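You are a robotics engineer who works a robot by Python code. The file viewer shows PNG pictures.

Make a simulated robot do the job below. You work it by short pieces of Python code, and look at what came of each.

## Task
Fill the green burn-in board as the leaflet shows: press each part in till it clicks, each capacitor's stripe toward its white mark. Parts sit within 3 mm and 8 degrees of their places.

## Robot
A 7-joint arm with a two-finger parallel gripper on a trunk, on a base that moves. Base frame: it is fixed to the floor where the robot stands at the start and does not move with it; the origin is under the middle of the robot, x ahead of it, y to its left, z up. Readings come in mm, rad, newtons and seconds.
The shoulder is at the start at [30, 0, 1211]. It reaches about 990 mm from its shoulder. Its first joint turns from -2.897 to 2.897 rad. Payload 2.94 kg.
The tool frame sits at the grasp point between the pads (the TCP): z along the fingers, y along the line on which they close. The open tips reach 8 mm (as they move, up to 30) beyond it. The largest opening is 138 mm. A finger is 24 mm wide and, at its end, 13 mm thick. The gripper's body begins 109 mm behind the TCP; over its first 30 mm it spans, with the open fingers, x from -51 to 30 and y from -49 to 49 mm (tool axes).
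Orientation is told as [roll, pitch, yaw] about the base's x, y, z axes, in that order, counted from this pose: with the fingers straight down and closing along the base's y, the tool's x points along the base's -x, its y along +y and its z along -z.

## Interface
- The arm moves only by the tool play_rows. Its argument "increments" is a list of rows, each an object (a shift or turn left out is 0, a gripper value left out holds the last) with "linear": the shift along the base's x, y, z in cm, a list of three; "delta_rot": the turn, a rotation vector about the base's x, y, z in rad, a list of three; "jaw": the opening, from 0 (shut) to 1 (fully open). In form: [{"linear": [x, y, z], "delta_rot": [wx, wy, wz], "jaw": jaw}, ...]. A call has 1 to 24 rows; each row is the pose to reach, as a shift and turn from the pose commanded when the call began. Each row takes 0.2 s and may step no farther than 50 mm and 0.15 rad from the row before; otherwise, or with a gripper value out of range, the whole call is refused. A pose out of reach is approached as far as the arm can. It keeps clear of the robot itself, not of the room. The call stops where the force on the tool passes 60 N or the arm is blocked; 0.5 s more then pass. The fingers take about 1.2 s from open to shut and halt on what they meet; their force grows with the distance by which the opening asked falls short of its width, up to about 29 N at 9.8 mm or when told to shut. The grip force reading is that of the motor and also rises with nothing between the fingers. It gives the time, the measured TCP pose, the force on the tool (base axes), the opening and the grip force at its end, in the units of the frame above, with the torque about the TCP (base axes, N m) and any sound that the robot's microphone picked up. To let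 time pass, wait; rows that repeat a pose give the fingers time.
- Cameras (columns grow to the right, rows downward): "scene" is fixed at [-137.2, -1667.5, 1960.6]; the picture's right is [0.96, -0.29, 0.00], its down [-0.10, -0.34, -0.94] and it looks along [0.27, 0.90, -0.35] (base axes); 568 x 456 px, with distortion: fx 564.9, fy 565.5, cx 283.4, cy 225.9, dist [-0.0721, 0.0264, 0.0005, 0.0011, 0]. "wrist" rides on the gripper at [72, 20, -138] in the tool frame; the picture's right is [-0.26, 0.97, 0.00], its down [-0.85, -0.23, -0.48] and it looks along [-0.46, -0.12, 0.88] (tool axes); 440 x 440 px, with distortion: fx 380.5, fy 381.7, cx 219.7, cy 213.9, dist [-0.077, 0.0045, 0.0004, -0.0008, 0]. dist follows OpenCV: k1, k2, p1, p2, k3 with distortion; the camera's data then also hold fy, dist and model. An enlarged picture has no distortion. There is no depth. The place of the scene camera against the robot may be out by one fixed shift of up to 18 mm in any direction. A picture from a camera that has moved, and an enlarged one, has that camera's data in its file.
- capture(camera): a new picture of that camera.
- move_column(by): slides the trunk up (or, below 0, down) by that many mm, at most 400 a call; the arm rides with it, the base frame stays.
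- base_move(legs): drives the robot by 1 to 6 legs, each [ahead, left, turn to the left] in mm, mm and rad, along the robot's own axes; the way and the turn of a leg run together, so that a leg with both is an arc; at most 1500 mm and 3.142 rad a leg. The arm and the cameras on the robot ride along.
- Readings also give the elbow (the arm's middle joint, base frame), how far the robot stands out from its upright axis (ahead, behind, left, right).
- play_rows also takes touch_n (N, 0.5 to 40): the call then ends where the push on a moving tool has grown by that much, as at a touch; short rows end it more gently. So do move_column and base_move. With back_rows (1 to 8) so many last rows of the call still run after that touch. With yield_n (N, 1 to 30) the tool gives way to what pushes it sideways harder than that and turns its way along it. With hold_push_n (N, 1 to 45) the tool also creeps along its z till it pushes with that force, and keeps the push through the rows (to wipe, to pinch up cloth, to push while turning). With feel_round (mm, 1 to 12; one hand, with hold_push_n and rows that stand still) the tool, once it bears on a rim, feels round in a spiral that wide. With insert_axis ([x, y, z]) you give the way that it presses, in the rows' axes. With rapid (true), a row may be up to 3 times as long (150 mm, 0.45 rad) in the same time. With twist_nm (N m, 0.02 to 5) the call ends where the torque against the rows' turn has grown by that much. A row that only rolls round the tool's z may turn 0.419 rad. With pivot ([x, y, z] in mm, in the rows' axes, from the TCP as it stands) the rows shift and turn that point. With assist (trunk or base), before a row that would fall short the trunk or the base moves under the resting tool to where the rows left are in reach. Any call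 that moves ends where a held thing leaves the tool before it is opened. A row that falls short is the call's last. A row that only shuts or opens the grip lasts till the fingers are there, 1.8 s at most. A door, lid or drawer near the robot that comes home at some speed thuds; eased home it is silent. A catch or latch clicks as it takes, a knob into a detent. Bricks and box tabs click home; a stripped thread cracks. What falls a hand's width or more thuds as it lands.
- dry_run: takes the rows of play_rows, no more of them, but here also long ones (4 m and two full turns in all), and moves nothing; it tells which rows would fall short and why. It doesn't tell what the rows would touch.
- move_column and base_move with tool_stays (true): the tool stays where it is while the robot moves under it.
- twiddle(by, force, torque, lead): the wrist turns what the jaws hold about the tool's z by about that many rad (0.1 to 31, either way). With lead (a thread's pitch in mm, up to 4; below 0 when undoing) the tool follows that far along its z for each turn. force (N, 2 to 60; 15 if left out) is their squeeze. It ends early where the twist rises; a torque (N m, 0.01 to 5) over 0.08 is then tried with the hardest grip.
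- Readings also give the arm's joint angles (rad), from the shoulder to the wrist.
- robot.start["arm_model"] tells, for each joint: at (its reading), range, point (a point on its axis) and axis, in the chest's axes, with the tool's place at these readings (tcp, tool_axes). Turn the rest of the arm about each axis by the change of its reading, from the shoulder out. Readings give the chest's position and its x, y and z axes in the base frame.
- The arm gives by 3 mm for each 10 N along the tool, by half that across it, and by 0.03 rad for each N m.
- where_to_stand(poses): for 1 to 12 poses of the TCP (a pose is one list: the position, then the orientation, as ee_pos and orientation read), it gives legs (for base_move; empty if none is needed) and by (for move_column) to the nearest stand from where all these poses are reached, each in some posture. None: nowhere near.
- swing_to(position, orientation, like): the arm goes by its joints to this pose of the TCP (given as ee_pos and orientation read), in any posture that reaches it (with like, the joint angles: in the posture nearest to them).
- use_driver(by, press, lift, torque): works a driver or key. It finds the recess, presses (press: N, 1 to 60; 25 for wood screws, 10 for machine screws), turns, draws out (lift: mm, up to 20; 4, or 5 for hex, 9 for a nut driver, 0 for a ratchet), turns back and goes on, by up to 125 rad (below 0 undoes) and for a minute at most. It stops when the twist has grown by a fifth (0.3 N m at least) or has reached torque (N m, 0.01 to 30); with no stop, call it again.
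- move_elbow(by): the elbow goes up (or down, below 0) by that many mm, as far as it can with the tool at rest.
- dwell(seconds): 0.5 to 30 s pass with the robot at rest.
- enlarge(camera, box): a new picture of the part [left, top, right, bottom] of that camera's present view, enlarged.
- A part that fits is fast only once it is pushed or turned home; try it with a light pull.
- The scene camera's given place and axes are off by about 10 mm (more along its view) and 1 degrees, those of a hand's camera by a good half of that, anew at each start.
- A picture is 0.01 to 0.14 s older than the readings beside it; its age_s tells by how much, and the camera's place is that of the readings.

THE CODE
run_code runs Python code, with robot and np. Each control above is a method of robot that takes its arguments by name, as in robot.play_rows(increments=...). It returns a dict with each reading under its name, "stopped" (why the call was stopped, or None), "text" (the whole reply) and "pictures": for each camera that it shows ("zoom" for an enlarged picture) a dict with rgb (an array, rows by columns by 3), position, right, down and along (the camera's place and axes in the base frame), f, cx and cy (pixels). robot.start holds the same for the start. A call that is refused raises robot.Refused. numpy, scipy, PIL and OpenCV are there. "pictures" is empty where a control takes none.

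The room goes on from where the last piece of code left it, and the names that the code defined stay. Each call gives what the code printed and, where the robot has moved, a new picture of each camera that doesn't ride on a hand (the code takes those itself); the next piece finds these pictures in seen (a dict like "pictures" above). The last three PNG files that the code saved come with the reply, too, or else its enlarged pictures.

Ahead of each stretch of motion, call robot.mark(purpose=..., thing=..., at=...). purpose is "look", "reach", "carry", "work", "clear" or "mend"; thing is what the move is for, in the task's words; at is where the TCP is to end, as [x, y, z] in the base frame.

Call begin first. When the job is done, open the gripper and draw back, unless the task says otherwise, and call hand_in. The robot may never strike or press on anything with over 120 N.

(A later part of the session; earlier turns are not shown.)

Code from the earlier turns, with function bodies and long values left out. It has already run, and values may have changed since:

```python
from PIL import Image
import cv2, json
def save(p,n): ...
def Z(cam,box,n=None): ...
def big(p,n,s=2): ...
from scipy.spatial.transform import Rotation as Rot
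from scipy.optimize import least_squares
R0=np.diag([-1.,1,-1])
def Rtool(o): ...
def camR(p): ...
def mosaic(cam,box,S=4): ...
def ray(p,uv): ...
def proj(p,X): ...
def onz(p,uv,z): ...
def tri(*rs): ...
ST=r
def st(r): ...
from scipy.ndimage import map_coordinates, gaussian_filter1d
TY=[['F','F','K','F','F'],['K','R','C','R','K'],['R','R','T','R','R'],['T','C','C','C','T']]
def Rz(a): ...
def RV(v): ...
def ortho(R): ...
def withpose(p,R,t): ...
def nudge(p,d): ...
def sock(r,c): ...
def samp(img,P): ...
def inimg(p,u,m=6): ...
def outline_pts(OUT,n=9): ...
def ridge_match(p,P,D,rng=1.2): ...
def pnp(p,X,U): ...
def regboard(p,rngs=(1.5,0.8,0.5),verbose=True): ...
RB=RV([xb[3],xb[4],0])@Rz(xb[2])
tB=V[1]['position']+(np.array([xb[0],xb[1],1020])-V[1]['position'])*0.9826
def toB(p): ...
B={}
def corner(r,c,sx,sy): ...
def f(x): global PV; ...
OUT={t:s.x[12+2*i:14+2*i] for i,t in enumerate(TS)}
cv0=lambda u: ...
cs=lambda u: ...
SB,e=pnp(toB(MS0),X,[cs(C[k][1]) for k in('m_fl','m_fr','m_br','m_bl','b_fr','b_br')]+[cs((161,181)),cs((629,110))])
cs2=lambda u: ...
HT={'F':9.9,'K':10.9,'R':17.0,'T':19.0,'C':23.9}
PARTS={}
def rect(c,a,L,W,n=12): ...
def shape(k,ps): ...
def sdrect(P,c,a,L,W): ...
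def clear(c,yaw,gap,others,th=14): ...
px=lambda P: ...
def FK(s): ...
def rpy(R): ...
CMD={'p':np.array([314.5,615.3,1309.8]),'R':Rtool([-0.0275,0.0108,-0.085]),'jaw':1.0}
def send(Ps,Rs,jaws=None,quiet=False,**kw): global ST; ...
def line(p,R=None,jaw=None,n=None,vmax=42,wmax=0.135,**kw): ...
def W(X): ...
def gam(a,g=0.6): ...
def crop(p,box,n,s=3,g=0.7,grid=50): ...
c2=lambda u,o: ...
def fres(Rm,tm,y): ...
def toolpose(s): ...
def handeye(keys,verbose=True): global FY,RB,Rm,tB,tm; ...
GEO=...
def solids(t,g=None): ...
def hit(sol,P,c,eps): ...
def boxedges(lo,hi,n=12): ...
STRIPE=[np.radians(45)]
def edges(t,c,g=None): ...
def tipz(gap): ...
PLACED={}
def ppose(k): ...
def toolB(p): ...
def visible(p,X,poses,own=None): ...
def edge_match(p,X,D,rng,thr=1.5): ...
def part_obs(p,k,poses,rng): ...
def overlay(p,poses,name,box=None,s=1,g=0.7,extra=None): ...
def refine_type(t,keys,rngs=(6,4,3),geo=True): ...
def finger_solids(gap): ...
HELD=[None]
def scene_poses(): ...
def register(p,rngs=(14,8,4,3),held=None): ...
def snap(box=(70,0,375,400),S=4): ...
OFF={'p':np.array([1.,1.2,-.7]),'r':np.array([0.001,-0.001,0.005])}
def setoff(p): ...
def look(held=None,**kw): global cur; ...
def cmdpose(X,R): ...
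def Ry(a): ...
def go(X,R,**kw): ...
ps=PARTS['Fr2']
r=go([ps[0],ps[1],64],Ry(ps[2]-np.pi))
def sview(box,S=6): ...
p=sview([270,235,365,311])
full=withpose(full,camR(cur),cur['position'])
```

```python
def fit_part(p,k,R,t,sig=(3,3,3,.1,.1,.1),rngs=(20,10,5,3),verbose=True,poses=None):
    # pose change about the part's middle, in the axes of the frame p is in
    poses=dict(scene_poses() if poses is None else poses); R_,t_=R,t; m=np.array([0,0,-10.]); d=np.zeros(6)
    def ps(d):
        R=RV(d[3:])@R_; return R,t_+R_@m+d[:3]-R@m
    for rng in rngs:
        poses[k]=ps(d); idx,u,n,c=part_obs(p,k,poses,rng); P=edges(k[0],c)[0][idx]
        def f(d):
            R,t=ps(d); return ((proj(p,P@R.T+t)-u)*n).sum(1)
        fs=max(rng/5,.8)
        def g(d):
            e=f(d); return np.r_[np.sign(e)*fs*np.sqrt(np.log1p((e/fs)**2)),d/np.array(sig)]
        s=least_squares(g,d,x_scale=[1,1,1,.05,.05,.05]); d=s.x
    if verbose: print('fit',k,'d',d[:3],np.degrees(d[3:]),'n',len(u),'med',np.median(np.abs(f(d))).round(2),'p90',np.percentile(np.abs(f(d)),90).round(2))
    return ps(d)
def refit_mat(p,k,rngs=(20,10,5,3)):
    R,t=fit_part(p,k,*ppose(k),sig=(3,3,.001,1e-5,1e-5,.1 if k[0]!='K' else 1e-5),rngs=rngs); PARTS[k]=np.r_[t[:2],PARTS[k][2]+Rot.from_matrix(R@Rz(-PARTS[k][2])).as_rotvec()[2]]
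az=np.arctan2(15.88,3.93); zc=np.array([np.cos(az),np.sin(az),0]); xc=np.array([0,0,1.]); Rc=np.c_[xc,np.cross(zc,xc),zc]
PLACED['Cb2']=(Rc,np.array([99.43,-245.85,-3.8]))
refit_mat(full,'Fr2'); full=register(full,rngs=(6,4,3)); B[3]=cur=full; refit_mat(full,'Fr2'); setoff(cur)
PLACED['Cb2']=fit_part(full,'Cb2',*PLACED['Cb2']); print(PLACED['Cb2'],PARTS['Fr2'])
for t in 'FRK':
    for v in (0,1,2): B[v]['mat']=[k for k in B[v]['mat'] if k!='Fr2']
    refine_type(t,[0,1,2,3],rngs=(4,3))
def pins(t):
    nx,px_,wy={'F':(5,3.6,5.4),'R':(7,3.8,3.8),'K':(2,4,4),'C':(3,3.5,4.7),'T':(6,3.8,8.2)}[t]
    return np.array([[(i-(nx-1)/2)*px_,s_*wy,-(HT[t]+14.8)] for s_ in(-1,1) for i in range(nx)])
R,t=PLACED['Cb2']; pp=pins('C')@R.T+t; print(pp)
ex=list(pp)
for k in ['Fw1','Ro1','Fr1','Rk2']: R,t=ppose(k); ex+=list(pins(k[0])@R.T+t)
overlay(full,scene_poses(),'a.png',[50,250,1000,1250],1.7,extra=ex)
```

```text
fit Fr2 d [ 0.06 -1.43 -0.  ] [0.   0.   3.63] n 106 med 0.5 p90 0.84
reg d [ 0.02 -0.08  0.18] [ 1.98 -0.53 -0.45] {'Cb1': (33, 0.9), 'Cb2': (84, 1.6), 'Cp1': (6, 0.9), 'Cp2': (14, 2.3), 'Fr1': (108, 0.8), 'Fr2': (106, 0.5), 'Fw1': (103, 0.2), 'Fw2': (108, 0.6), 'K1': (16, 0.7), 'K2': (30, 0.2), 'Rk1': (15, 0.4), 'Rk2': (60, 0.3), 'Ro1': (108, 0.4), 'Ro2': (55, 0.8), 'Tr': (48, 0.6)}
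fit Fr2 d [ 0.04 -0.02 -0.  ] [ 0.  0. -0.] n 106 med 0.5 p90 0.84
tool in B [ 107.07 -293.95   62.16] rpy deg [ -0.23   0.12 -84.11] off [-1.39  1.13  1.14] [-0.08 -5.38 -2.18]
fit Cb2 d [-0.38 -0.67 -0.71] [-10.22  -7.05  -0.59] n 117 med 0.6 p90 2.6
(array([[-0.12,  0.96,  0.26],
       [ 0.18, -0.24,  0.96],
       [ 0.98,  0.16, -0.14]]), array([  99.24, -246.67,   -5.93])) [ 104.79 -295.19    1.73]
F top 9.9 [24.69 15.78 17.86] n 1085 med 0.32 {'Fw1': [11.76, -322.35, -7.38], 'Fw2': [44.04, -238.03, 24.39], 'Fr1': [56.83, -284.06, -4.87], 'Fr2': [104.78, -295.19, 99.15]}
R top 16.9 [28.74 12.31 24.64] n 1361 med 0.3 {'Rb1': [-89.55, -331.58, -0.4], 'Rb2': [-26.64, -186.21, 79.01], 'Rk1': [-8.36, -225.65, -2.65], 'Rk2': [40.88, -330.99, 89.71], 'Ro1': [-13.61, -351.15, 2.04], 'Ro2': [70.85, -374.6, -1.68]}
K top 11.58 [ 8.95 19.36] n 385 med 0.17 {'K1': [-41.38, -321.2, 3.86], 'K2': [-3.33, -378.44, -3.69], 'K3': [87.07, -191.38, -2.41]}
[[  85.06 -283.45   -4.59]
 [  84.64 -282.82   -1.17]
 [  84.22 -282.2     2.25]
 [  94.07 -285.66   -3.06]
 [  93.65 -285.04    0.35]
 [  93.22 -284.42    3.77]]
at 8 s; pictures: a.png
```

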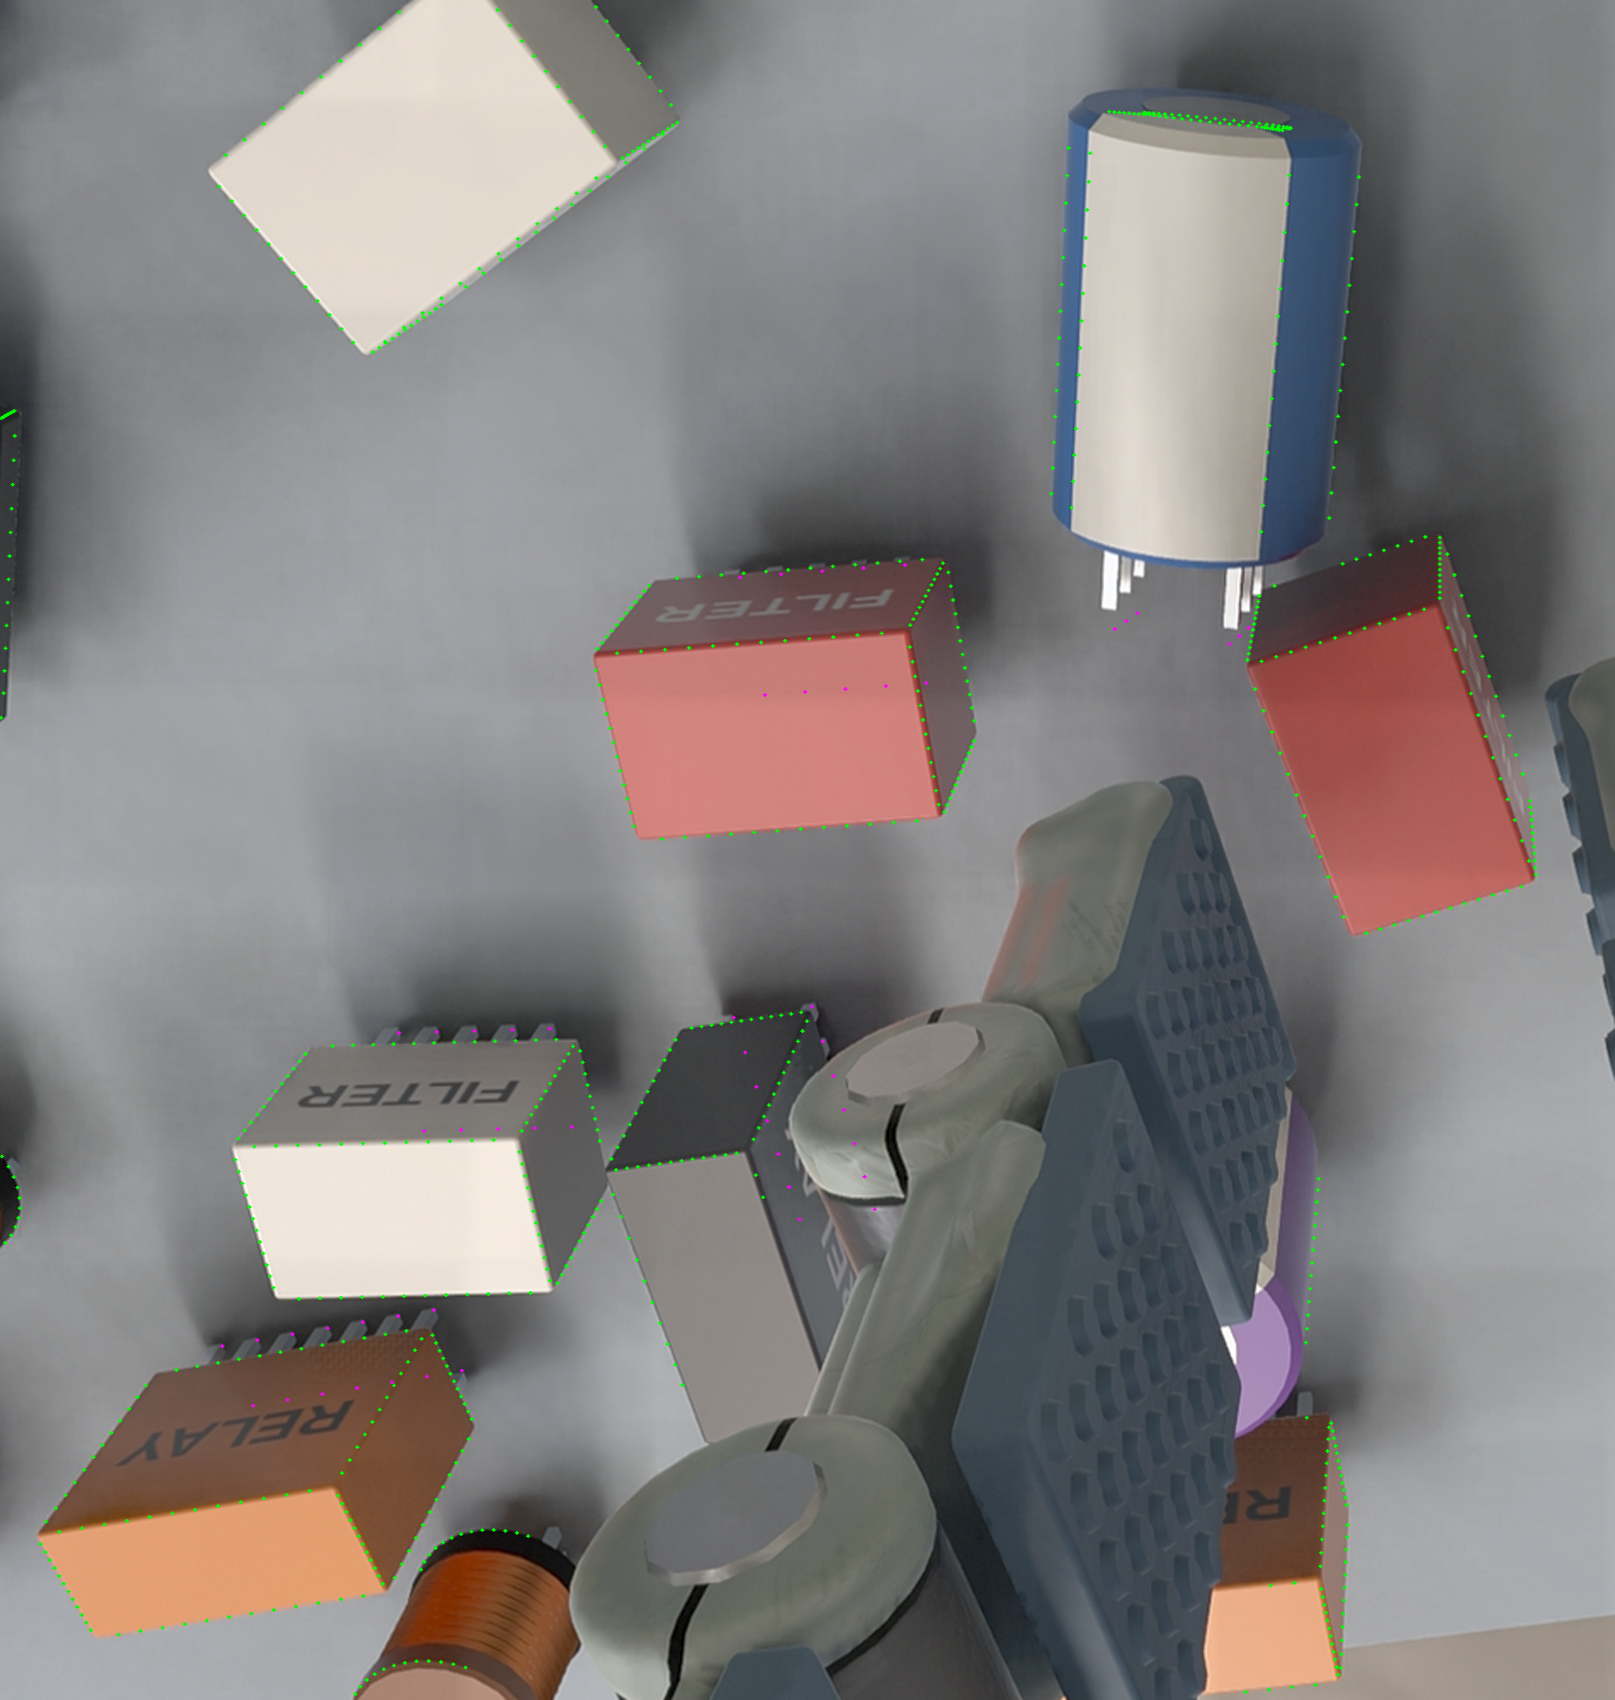

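```python
PIN=6.0
def pins(t):
    nx,px_,wy={'F':(5,3.6,5.5),'R':(7,3.8,3.8),'K':(2,4,4),'C':(3,3.5,4.7),'T':(6,3.8,8.2)}[t]
    return np.array([[(i-(nx-1)/2)*px_,s_*wy,-(HT[t]+7.8+PIN)] for s_ in(-1,1) for i in range(nx)])
PLACED['Cb2']=fit_part(full,'Cb2',Rc,np.array([99.43,-245.85,-3.0]),sig=(3,3,.3,1e-3,.1,.1)); print(PLACED['Cb2'], onz(full,(703,608),.5),onz(full,(774,619),.5))
def ramp(n,k=3):
    v=np.minimum(1,np.minimum(np.arange(1,n+1),np.arange(n,0,-1))/float(k)); return np.cumsum(v)/v.sum()
def slerp(Ra,Rb,s): return RV(Rot.from_matrix(Rb@Ra.T).as_rotvec()*s)@Ra
def grasp_pose(k,yaw,along=0.,z=25.):
    ps=PARTS[k]; return np.array([ps[0]+along*np.cos(yaw),ps[1]+along*np.sin(yaw),z]),Ry(yaw)
def descend(X,R,close=True,n=6):
    p,Rr=cmdpose(X,R); s=ramp(n); d=p-CMD['p']; h=np.minimum(1,np.arange(1,n+1)/2.)
    Ps=[CMD['p']+d*[a,a,b] for a,b in zip(h,s)]; Rs=[slerp(CMD['R'],Rr,a) for a in h]; J=[None]*n
    if close: Ps+=[p,p]; Rs+=[Rr,Rr]; J+=[None,0.]
    return send(Ps,Rs,J)
X,R=grasp_pose('Fr2',PARTS['Fr2'][2]-np.pi,3.); print(X)
robot.mark(purpose='reach',thing='red filter',at=W(X).round().tolist())
r=descend(X,R)
def take(k,**kw):
    global HP
    HELD[0]=k; p=snap(); t,R=toolB(p); Rp,tp=ppose(k); HP=(R.T@Rp,R.T@(tp-t))
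    return lookheld(p=p,**kw)
def lookheld(p=None,sig=(2,1,2,.03,.06,.06),rngs=(20,10,5,3)):
    global HP,cur
    k=HELD[0]; p=snap() if p is None else p
    p=register(p,held=HP); B[max(B)+1]=p; cur=p; setoff(p); t,R=toolB(p)
    pt=withpose(p,Rm,tm)
    HP=fit_part(pt,k,*HP,sig=sig,rngs=rngs,poses={}); p['held']=(k,HP)
    Rp,tp=R@HP[0],R@HP[1]+t; foot=pins(k[0]).mean(0)
    print('in hand: top',HP[1],'rot',np.degrees(Rot.from_matrix(R0@HP[0]).as_euler('xyz')),'| in B: top',tp,'foot',Rp@foot+tp,'rot',np.degrees(Rot.from_matrix(Rp).as_euler('xyz')))
    poses=scene_poses(); poses[k]=(Rp,tp); p['poses']=poses
    return p
take('Fr2'); overlay(cur,cur['poses'],'a.png',[150,200,1000,1250],1.5)
```

```text
fit Cb2 d [ 0.03  0.63 -0.13] [-0.   -9.6  -1.93] n 120 med 0.45 p90 2.14
(array([[-0.17,  0.95,  0.27],
       [ 0.  , -0.27,  0.96],
       [ 0.99,  0.16,  0.04]]), array([  99.75, -245.3 ,   -2.71])) [  83.93 -281.12    0.5 ] [  93.2  -284.24    0.5 ]
[ 105.25 -298.16   25.  ]
t 10.4 cmd [ 634.88  186.79 1055.55] [    5.15    -0.53 -1295.52] ee [635.8, 186.4, 1054.8] [0.006, -0.002, -1.302] fk [ 636.84  186.84 1055.5 ] [    7.98    -1.36 -1301.89] F [-0.8, 0.4, 0.3] T [0.01, 0.0, 0.07] gap 16.2 28.6 chest [25.4, 289.3, 1211.3] stop None
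   >> ['mean force: [0.08, 0.19, -0.17]', "joints allow a turn about the tool's z of: [2.443, -4.538]"]
reg d [-0.14 -0.16 -0.37] [-0.64  3.06  0.09] {'Cb2': (120, 0.6), 'Fr1': (108, 0.6), 'Fw1': (10, 0.6), 'Fw2': (35, 0.2), 'Rk2': (72, 0.4), 'Ro2': (19, 0.9)}
tool in B [ 105.49 -297.31   25.51] rpy deg [  0.24  -0.16 -81.34] off [-1.52  0.26  0.62] [ 1.39 -0.54  6.3 ]
fit Fr2 d [-0.17  0.88 -0.04] [-0.86  0.2   0.06] n 71 med 0.33 p90 0.85
in hand: top [ 1.9   0.06 15.93] rot [  -0.44   -0.34 -179.57] | in B: top [ 105.33 -295.45    9.58] foot [ 105.6  -295.33  -14.12] rot [-0.68 -0.18 99.1 ]
at 10 s; pictures: scene, a.png
```

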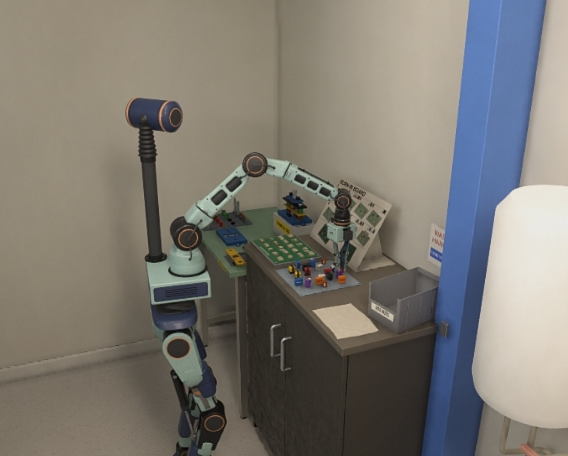

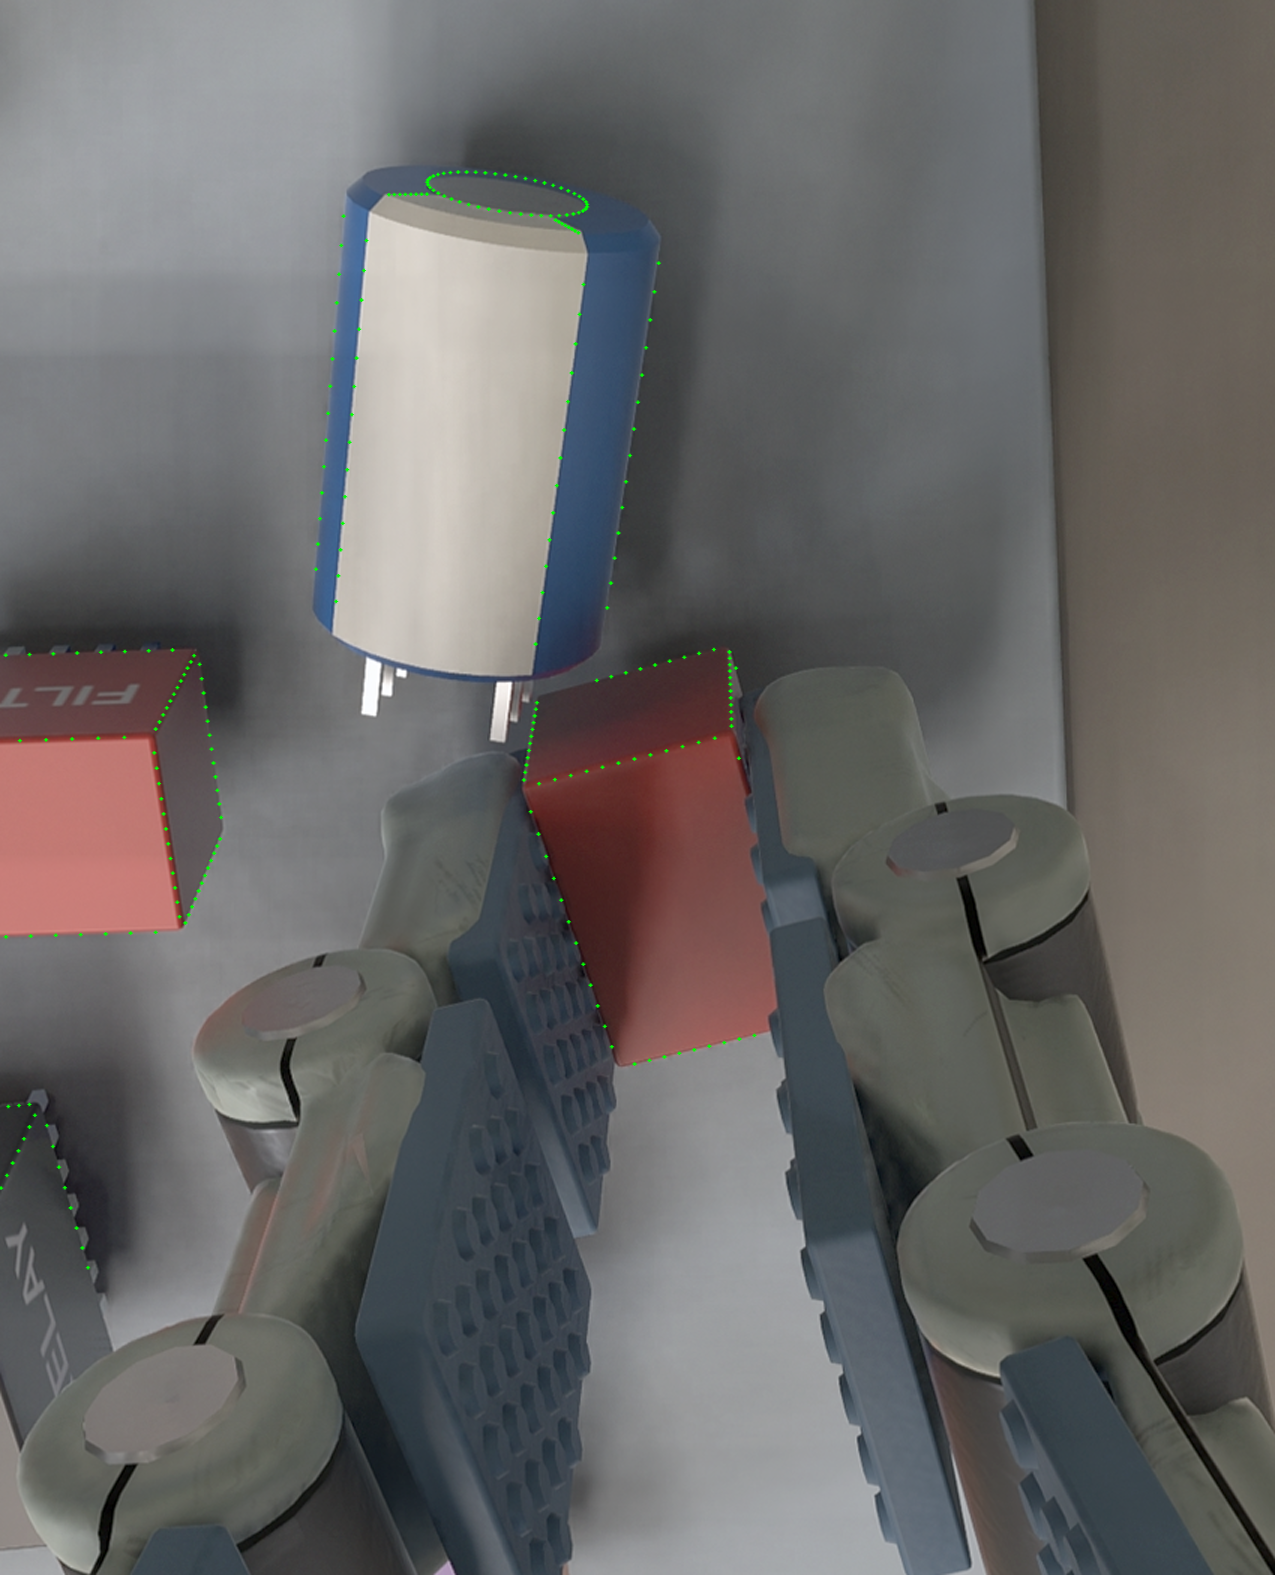

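```python
def travel_rows(p1,R1,ztop,side=(0,0),jaw=None,vh=34.,up=5,dn=6,pre=None):
    # rise, cross at the height ztop (base frame), sink; the phases overlap only where the hand is already high
    p0=CMD['p'] if pre is None else pre; R_=CMD['R']; side=np.array(side,float)
    ang=np.linalg.norm(Rot.from_matrix(R1@R_.T).as_rotvec()); d=p1[:2]-p0[:2]-side
    nh=int(np.ceil(max(np.linalg.norm(d)/vh,ang/0.142)))+2
    i0=max(up-2,0); i1=i0+nh-2; n=i1+dn
    def ph(i,a,m): return 0. if i<a else (1. if i>=a+m else ramp(m)[i-a])
    Ps=[];Rs=[];J=[]
    for i in range(n):
        a,b,c=(ph(i,0,up) if up else 1.),ph(i,i0,nh),ph(i,i1,dn)
        Ps.append(np.r_[p0[:2]+side+d*b,p0[2]+(ztop-p0[2])*a+(p1[2]-ztop)*c]); Rs.append(slerp(R_,R1,b)); J.append(jaw if i>=i0+1 else None)
    return Ps,Rs,J
def sendlong(Ps,Rs,J):
    n=len(Ps)
    if n<=24: return send(Ps,Rs,J)
    r=send(Ps[:n-24],Rs[:n-24],J[:n-24],quiet=True)
    if r['stopped']: print('STOP',r['text']); return r
    return send(Ps[n-24:],Rs[n-24:],J[n-24:])
def travel(X,R,ztop,**kw):
    p1,R1=cmdpose(X,R); return sendlong(*travel_rows(p1,R1,ztop+tB[2],**kw))
SZ=6.0
def place_pose(rc,yaw,footz):
    k=HELD[0]; Rp=Rz(yaw); tp=sock(*rc)+[0,0,footz-pins(k[0])[0,2]]; R=Rp@HP[0].T; return tp-R@HP[1],R
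def sockpts(rc,z=SZ):
    a,b=OUT[TY[rc[0]][rc[1]]]-2; return np.c_[rect(sock(*rc)[:2],0,2*a,2*b,10),np.full(40,z)]
X,R=place_pose((0,4),np.pi/2,SZ+6); print(X,np.degrees(rpy(R)))
robot.mark(purpose='carry',thing='red filter',at=W(X-[0,0,12]).round().tolist())
r=travel(X,R,100,side=(0.6,-1.5))
lookheld(); overlay(cur,cur['poses'],'a.png',[0,0,1220,1300],1.3,extra=np.r_[sockpts((0,4)),sockpts((0,3)),sockpts((1,3))])
def sideview(X,name,s=2):
    u=proj(SB,X)/6+[240,225]; p=Z('scene',[int(u[0]-24),int(u[1]-22),int(u[0]+24),int(u[1]+17)]); big(gam(p['rgb'],.8),name,s); return withpose(p,camR(SB),SB['position'])
sideview(sock(0,4)+[0,0,15],'b.png');
```

```text
[ -68.95 -105.81   51.64] [ -0.44  -0.35 -90.43]
t 14.3 cmd [ 439.15  356.43 1081.89] [   -7.1     -3.72 -1454.22] ee [439.5, 355.0, 1083.2] [-0.005, -0.005, -1.451] fk [ 441.33  355.16 1082.88] [   -5.53    -3.52 -1453.27] F [0.3, 0.5, -0.5] T [-0.04, 0.04, 0.02] gap 16.2 28.9 chest [25.3, 289.2, 1211.3] stop None
   >> ["joints allow a turn about the tool's z of: [1.571, -4.712]"]
reg d [-0.38  0.27 -1.  ] [ 0.87  1.83 -0.18] {'Rb2': (14, 0.3), 'Ty1': (42, 0.5), 'Ty2': (21, 0.3), 'board': (146, 0.2)}
tool in B [ -69.34 -106.6    52.36] rpy deg [ -0.4   -0.23 -89.99] off [-1.23  1.1  -0.09] [-0.62 -0.18 -1.46]
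fit Fr2 d [-0.16 -0.11  0.33] [0.54 0.47 0.3 ] n 70 med 0.25 p90 0.93
in hand: top [ 1.66  0.04 16.26] rot [   0.1    -0.82 -179.87] | in B: top [ -69.42 -105.01   36.09] foot [ -69.63 -104.77   12.39] rot [ 0.5  -0.58 90.14]
at 14 s; pictures: scene, a.png, b.png
```

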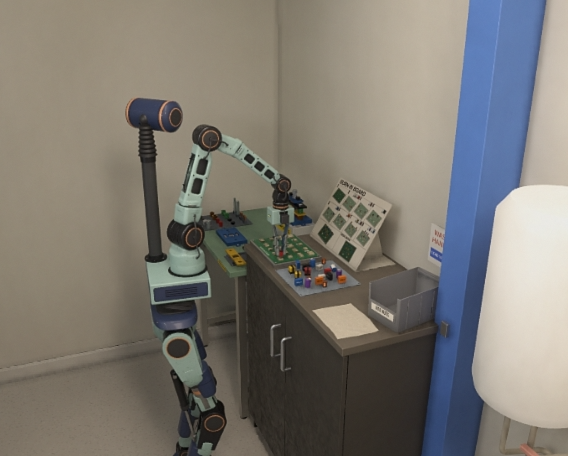

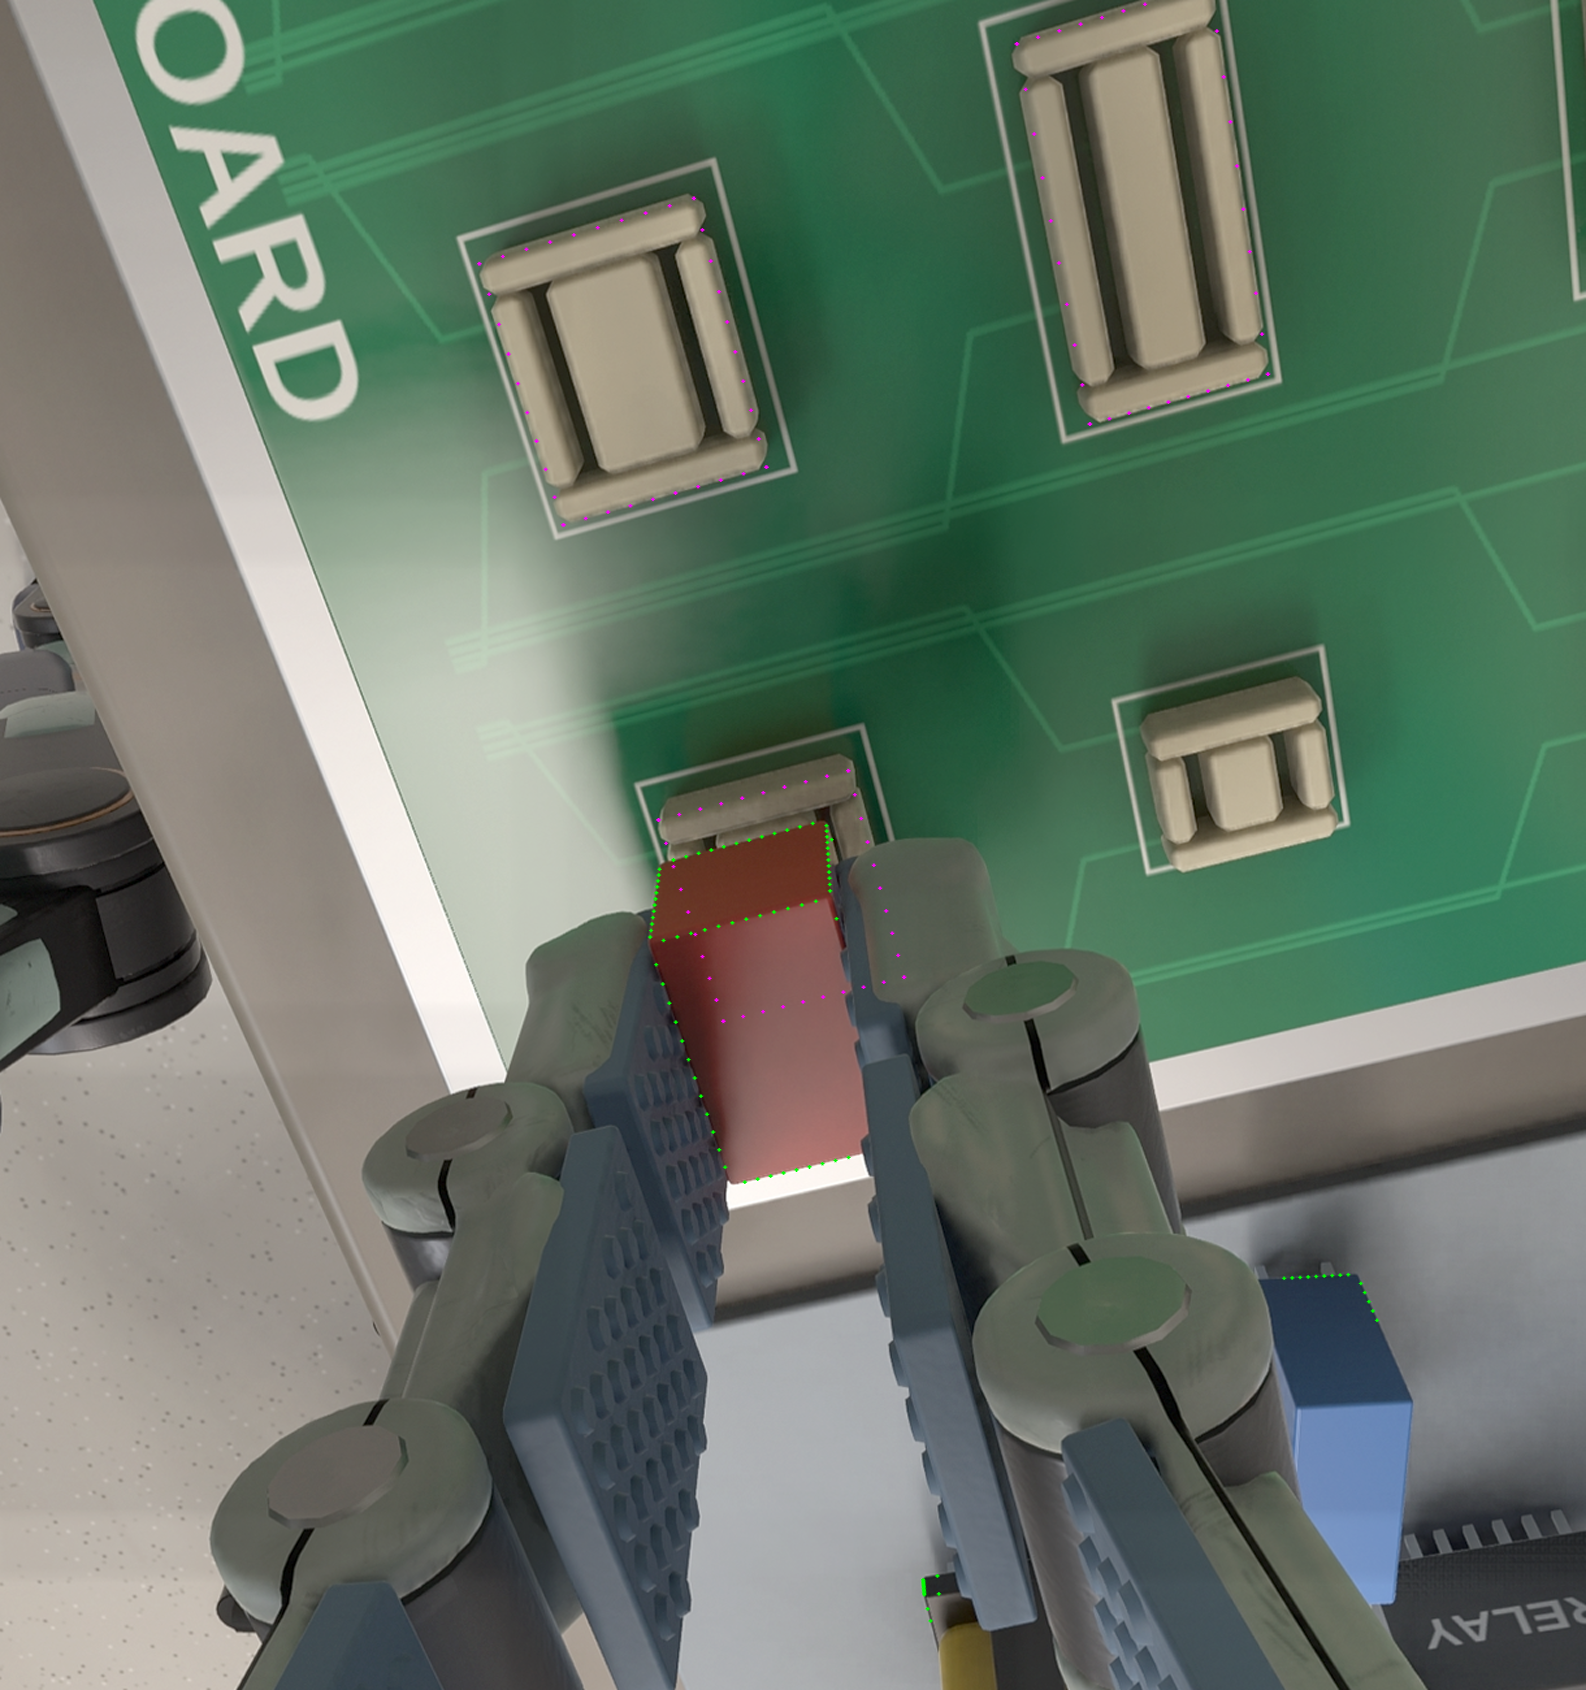

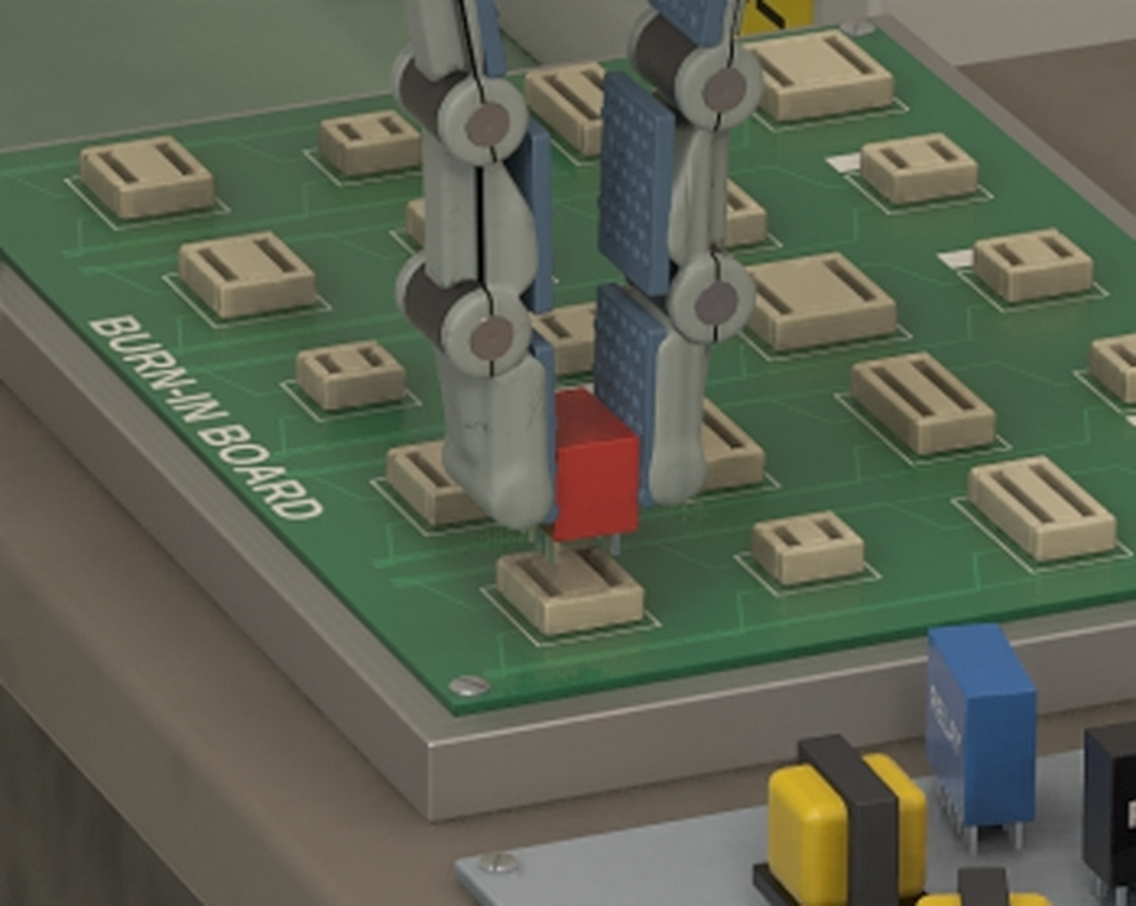

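```python
def lower(rc,yaw,zs,**kw):
    Ps=[];Rs=[]
    for z in zs:
        p,R=cmdpose(*place_pose(rc,yaw,z)); Ps.append(p); Rs.append(R)
    return send(Ps,Rs,**kw)
r=lower((0,4),np.pi/2,[10.5,8.5,6.5,4.5,3])
lookheld(); overlay(cur,cur['poses'],'a.png',[300,400,950,1050],1.6,extra=sockpts((0,4)))
sideview(sock(0,4)+[0,0,15],'b.png');
```

```text
t 15.6 cmd [ 439.28  357.64 1072.52] [    1.69   -13.9  -1456.72] ee [440.1, 356.3, 1072.6] [0.001, -0.018, -1.459] fk [ 440.74  356.56 1073.24] [    1.1    -17.22 -1457.08] F [-0.1, 0.0, 0.0] T [0.03, -0.01, 0.0] gap 16.2 29.2 chest [25.5, 289.3, 1211.3] stop None
   >> ["joints allow a turn about the tool's z of: [2.443, -4.712]"]
reg d [-0.   -0.06 -0.33] [ 1.72 -0.16 -1.72] {'Rb2': (10, 0.4), 'Ty1': (36, 0.6), 'Ty2': (36, 0.4), 'board': (129, 0.2)}
tool in B [ -69.04 -105.55   43.09] rpy deg [  0.08  -0.96 -90.37] off [-1.28  1.21 -0.2 ] [ 1.87 -0.26  2.66]
fit Fr2 d [  3.64   1.17 -10.  ] [ 3.68 -1.48  0.92] n 72 med 0.37 p90 2.08
in hand: top [5.55 1.86 6.28] rot [  3.77   0.68 179.21] | in B: top [ -67.14 -100.12   36.72] foot [ -68.67 -100.76   13.08] rot [ 3.68  1.64 88.84]
at 16 s; pictures: scene, a.png, b.png
```

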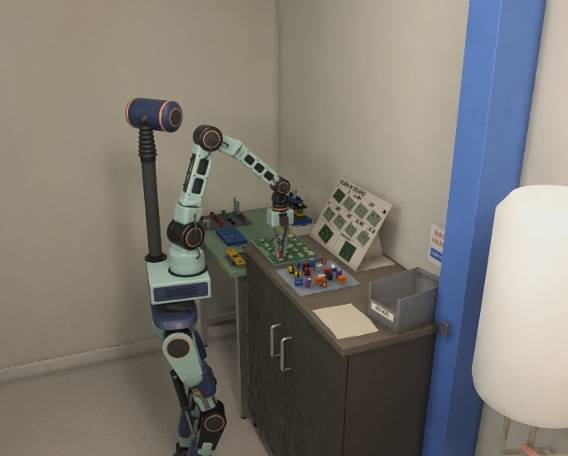

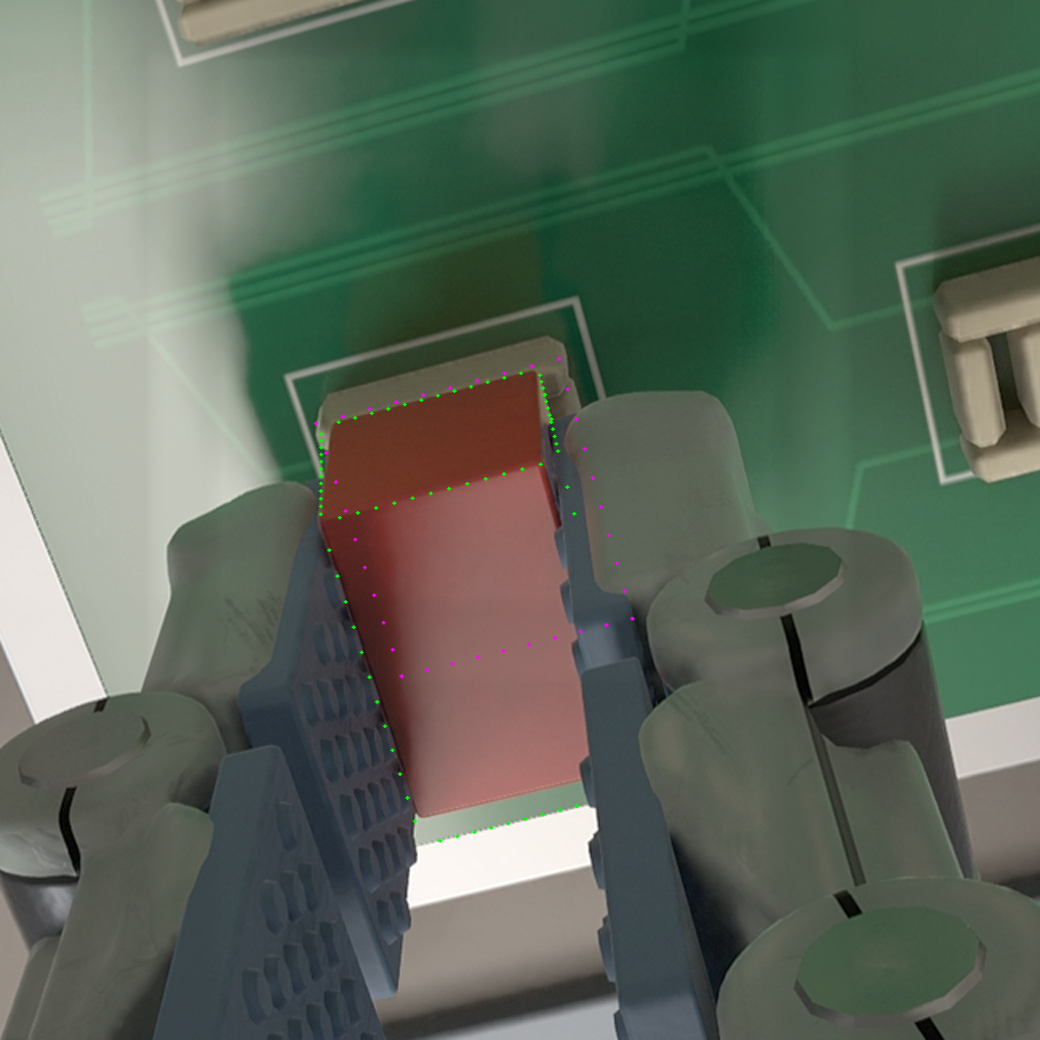

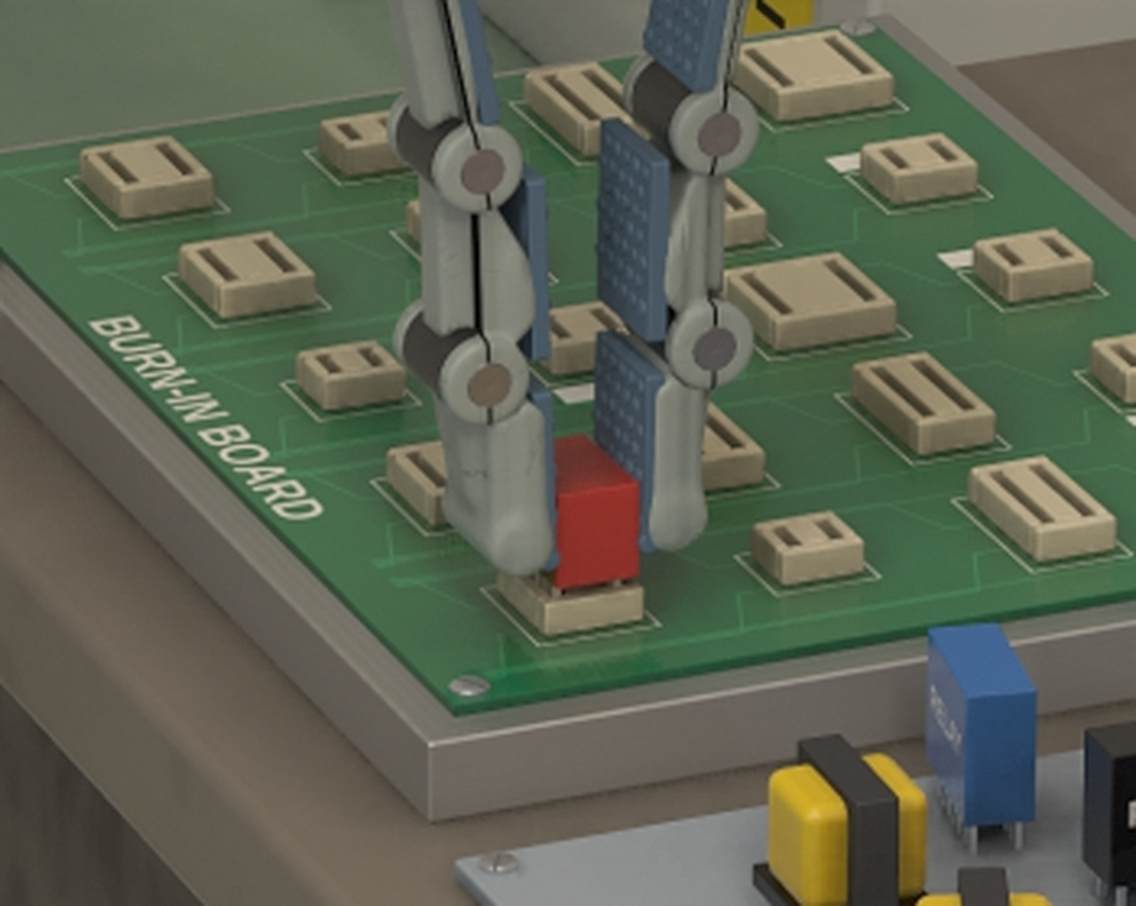

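```python
HP=B[max(B)-1]['held'][1]
robot.mark(purpose='work',thing='red filter',at=(CMD['p']-[0,0,3]).round().tolist())
def dz(zs,J=None,**kw): return send([CMD['p']+[0,0,z] for z in zs],[CMD['R']]*len(zs),J,**kw)
r=dz([-1.5,-3,-4.5,-6])
lookheld(sig=(1,.3,1,.01,.03,.01),rngs=(6,4,3)); overlay(cur,cur['poses'],'a.png',[300,400,950,1050],1.6,extra=sockpts((0,4)))
sideview(sock(0,4)+[0,0,15],'b.png');
```

```text
t 16.6 cmd [ 439.28  357.64 1066.52] [    1.69   -13.9  -1456.72] ee [441.3, 356.9, 1070.2] [0.005, -0.014, -1.458] fk [ 441.57  356.91 1071.14] [    6.01   -11.93 -1460.34] F [0.3, -0.3, 9.7] T [0.11, 0.03, -0.01] gap 16.2 28.6 chest [25.1, 289.6, 1211.3] stop None
   >> ["joints allow a turn about the tool's z of: [2.443, -4.712]", 'heard: snap']
reg d [-1.07 -0.23 -0.13] [ 0.94  0.79 -0.29] {'Rb2': (9, 0.5), 'Ty1': (35, 0.8), 'Ty2': (39, 0.3), 'board': (128, 0.2)}
tool in B [ -69.12 -105.42   41.09] rpy deg [  0.29  -0.72 -90.4 ] off [-1.18  1.09 -4.2 ] [-2.63  2.95  3.16]
fit Fr2 d [ 0.03  0.02 -0.15] [ 0.11  0.03 -0.01] n 71 med 0.09 p90 0.69
in hand: top [ 1.68  0.08 16.11] rot [   0.21   -0.85 -179.86] | in B: top [ -68.95 -103.94   24.97] foot [ -68.91 -103.89    1.27] rot [-0.08 -0.12 89.75]
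at 17 s; pictures: scene, a.png, b.png
```

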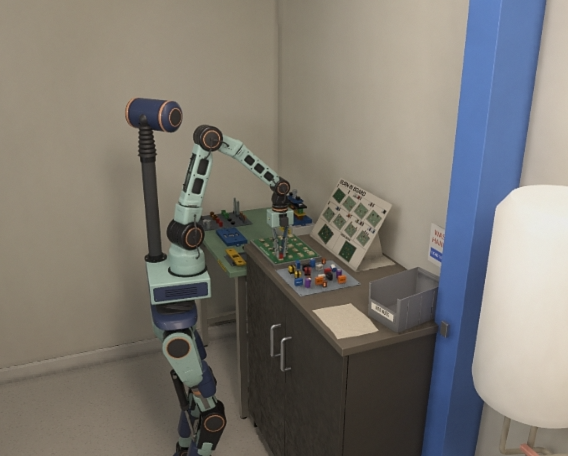

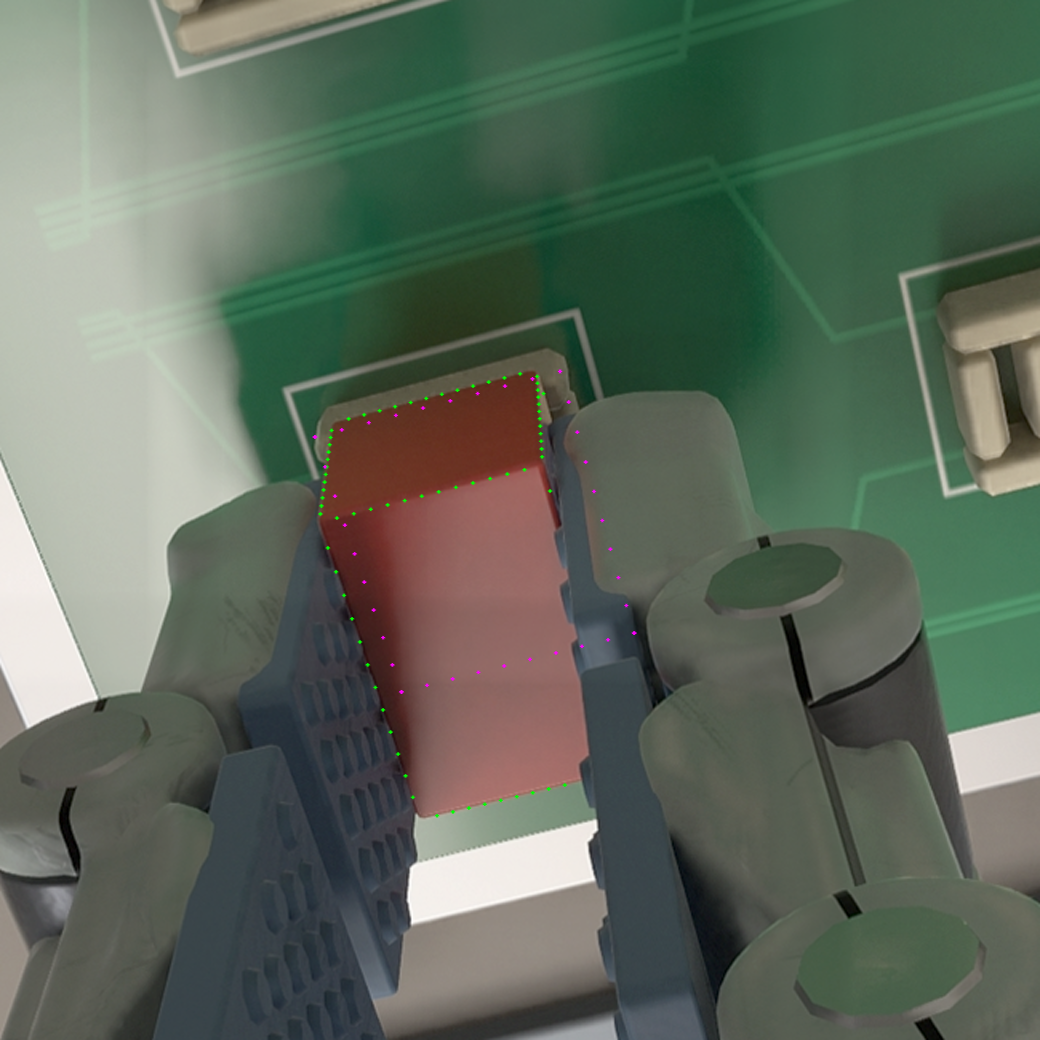

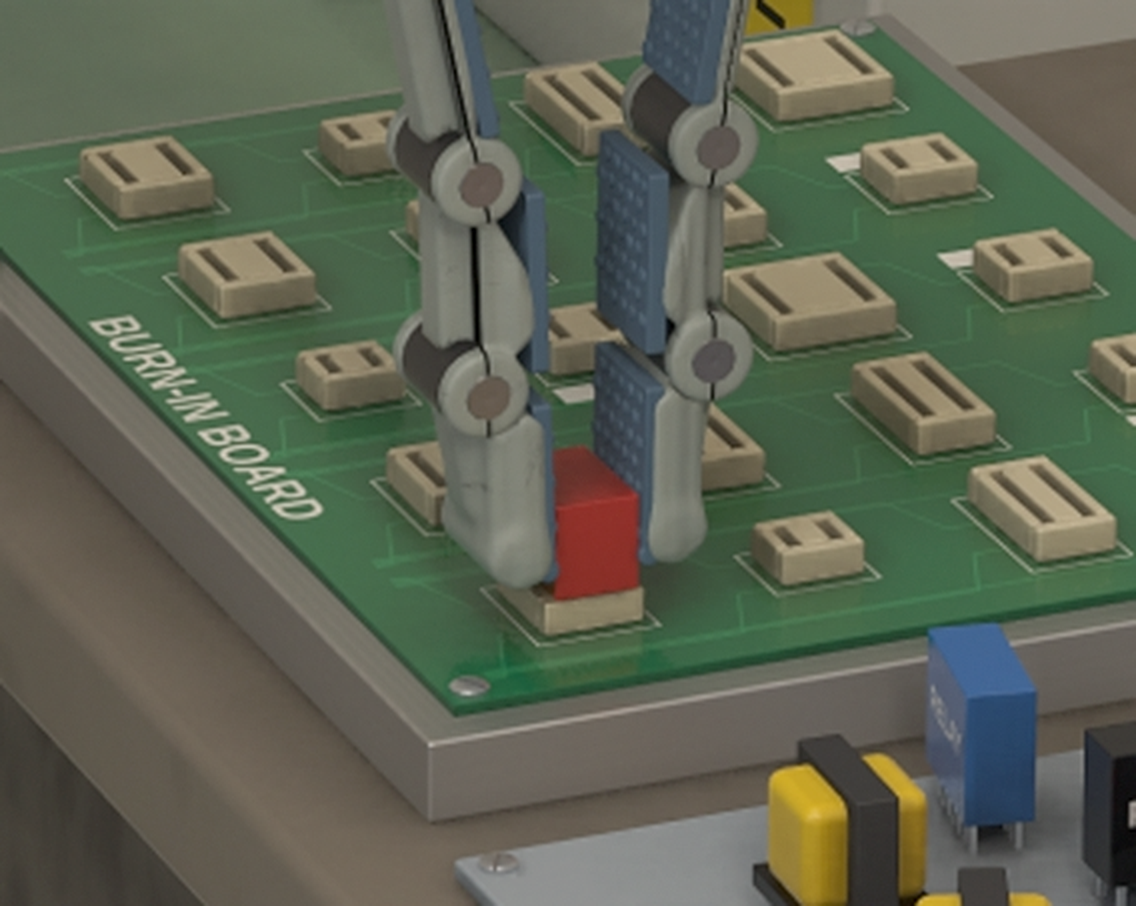

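```python
r=dz([3,5.1,5.1])
lookheld(sig=(1,.3,1,.01,.03,.01),rngs=(6,4,3));
```

```text
t 17.3 cmd [ 439.28  357.64 1071.62] [    1.69   -13.9  -1456.72] ee [441.3, 357.0, 1070.3] [0.003, -0.014, -1.458] fk [ 439.47  357.56 1071.99] [    4.78   -14.16 -1457.12] F [-0.7, -1.0, -2.6] T [0.1, -0.09, -0.01] gap 16.2 28.7 chest [24.3, 289.7, 1211.6] stop None
   >> ["joints allow a turn about the tool's z of: [2.443, -4.712]"]
reg d [ 0.37 -0.82 -0.75] [ 0.54  0.2  -1.3 ] {'Rb2': (9, 0.3), 'Ty1': (35, 0.6), 'Ty2': (40, 0.4), 'board': (127, 0.1)}
tool in B [ -69.08 -105.35   41.11] rpy deg [  0.24  -0.83 -90.33] off [-1.21  1.02  0.88] [-0.59  2.3   1.93]
fit Fr2 d [ 0.    0.02 -0.06] [-0.07  0.17  0.01] n 71 med 0.12 p90 0.92
in hand: top [ 1.66  0.09 16.04] rot [   0.14   -1.01 -179.86] | in B: top [ -68.92 -103.93   25.04] foot [ -68.88 -103.85    1.34] rot [-0.1  -0.18 89.81]
at 17 s; pictures: scene, 227_zoom.png, 228_zoom.png, 229_zoom.png
```

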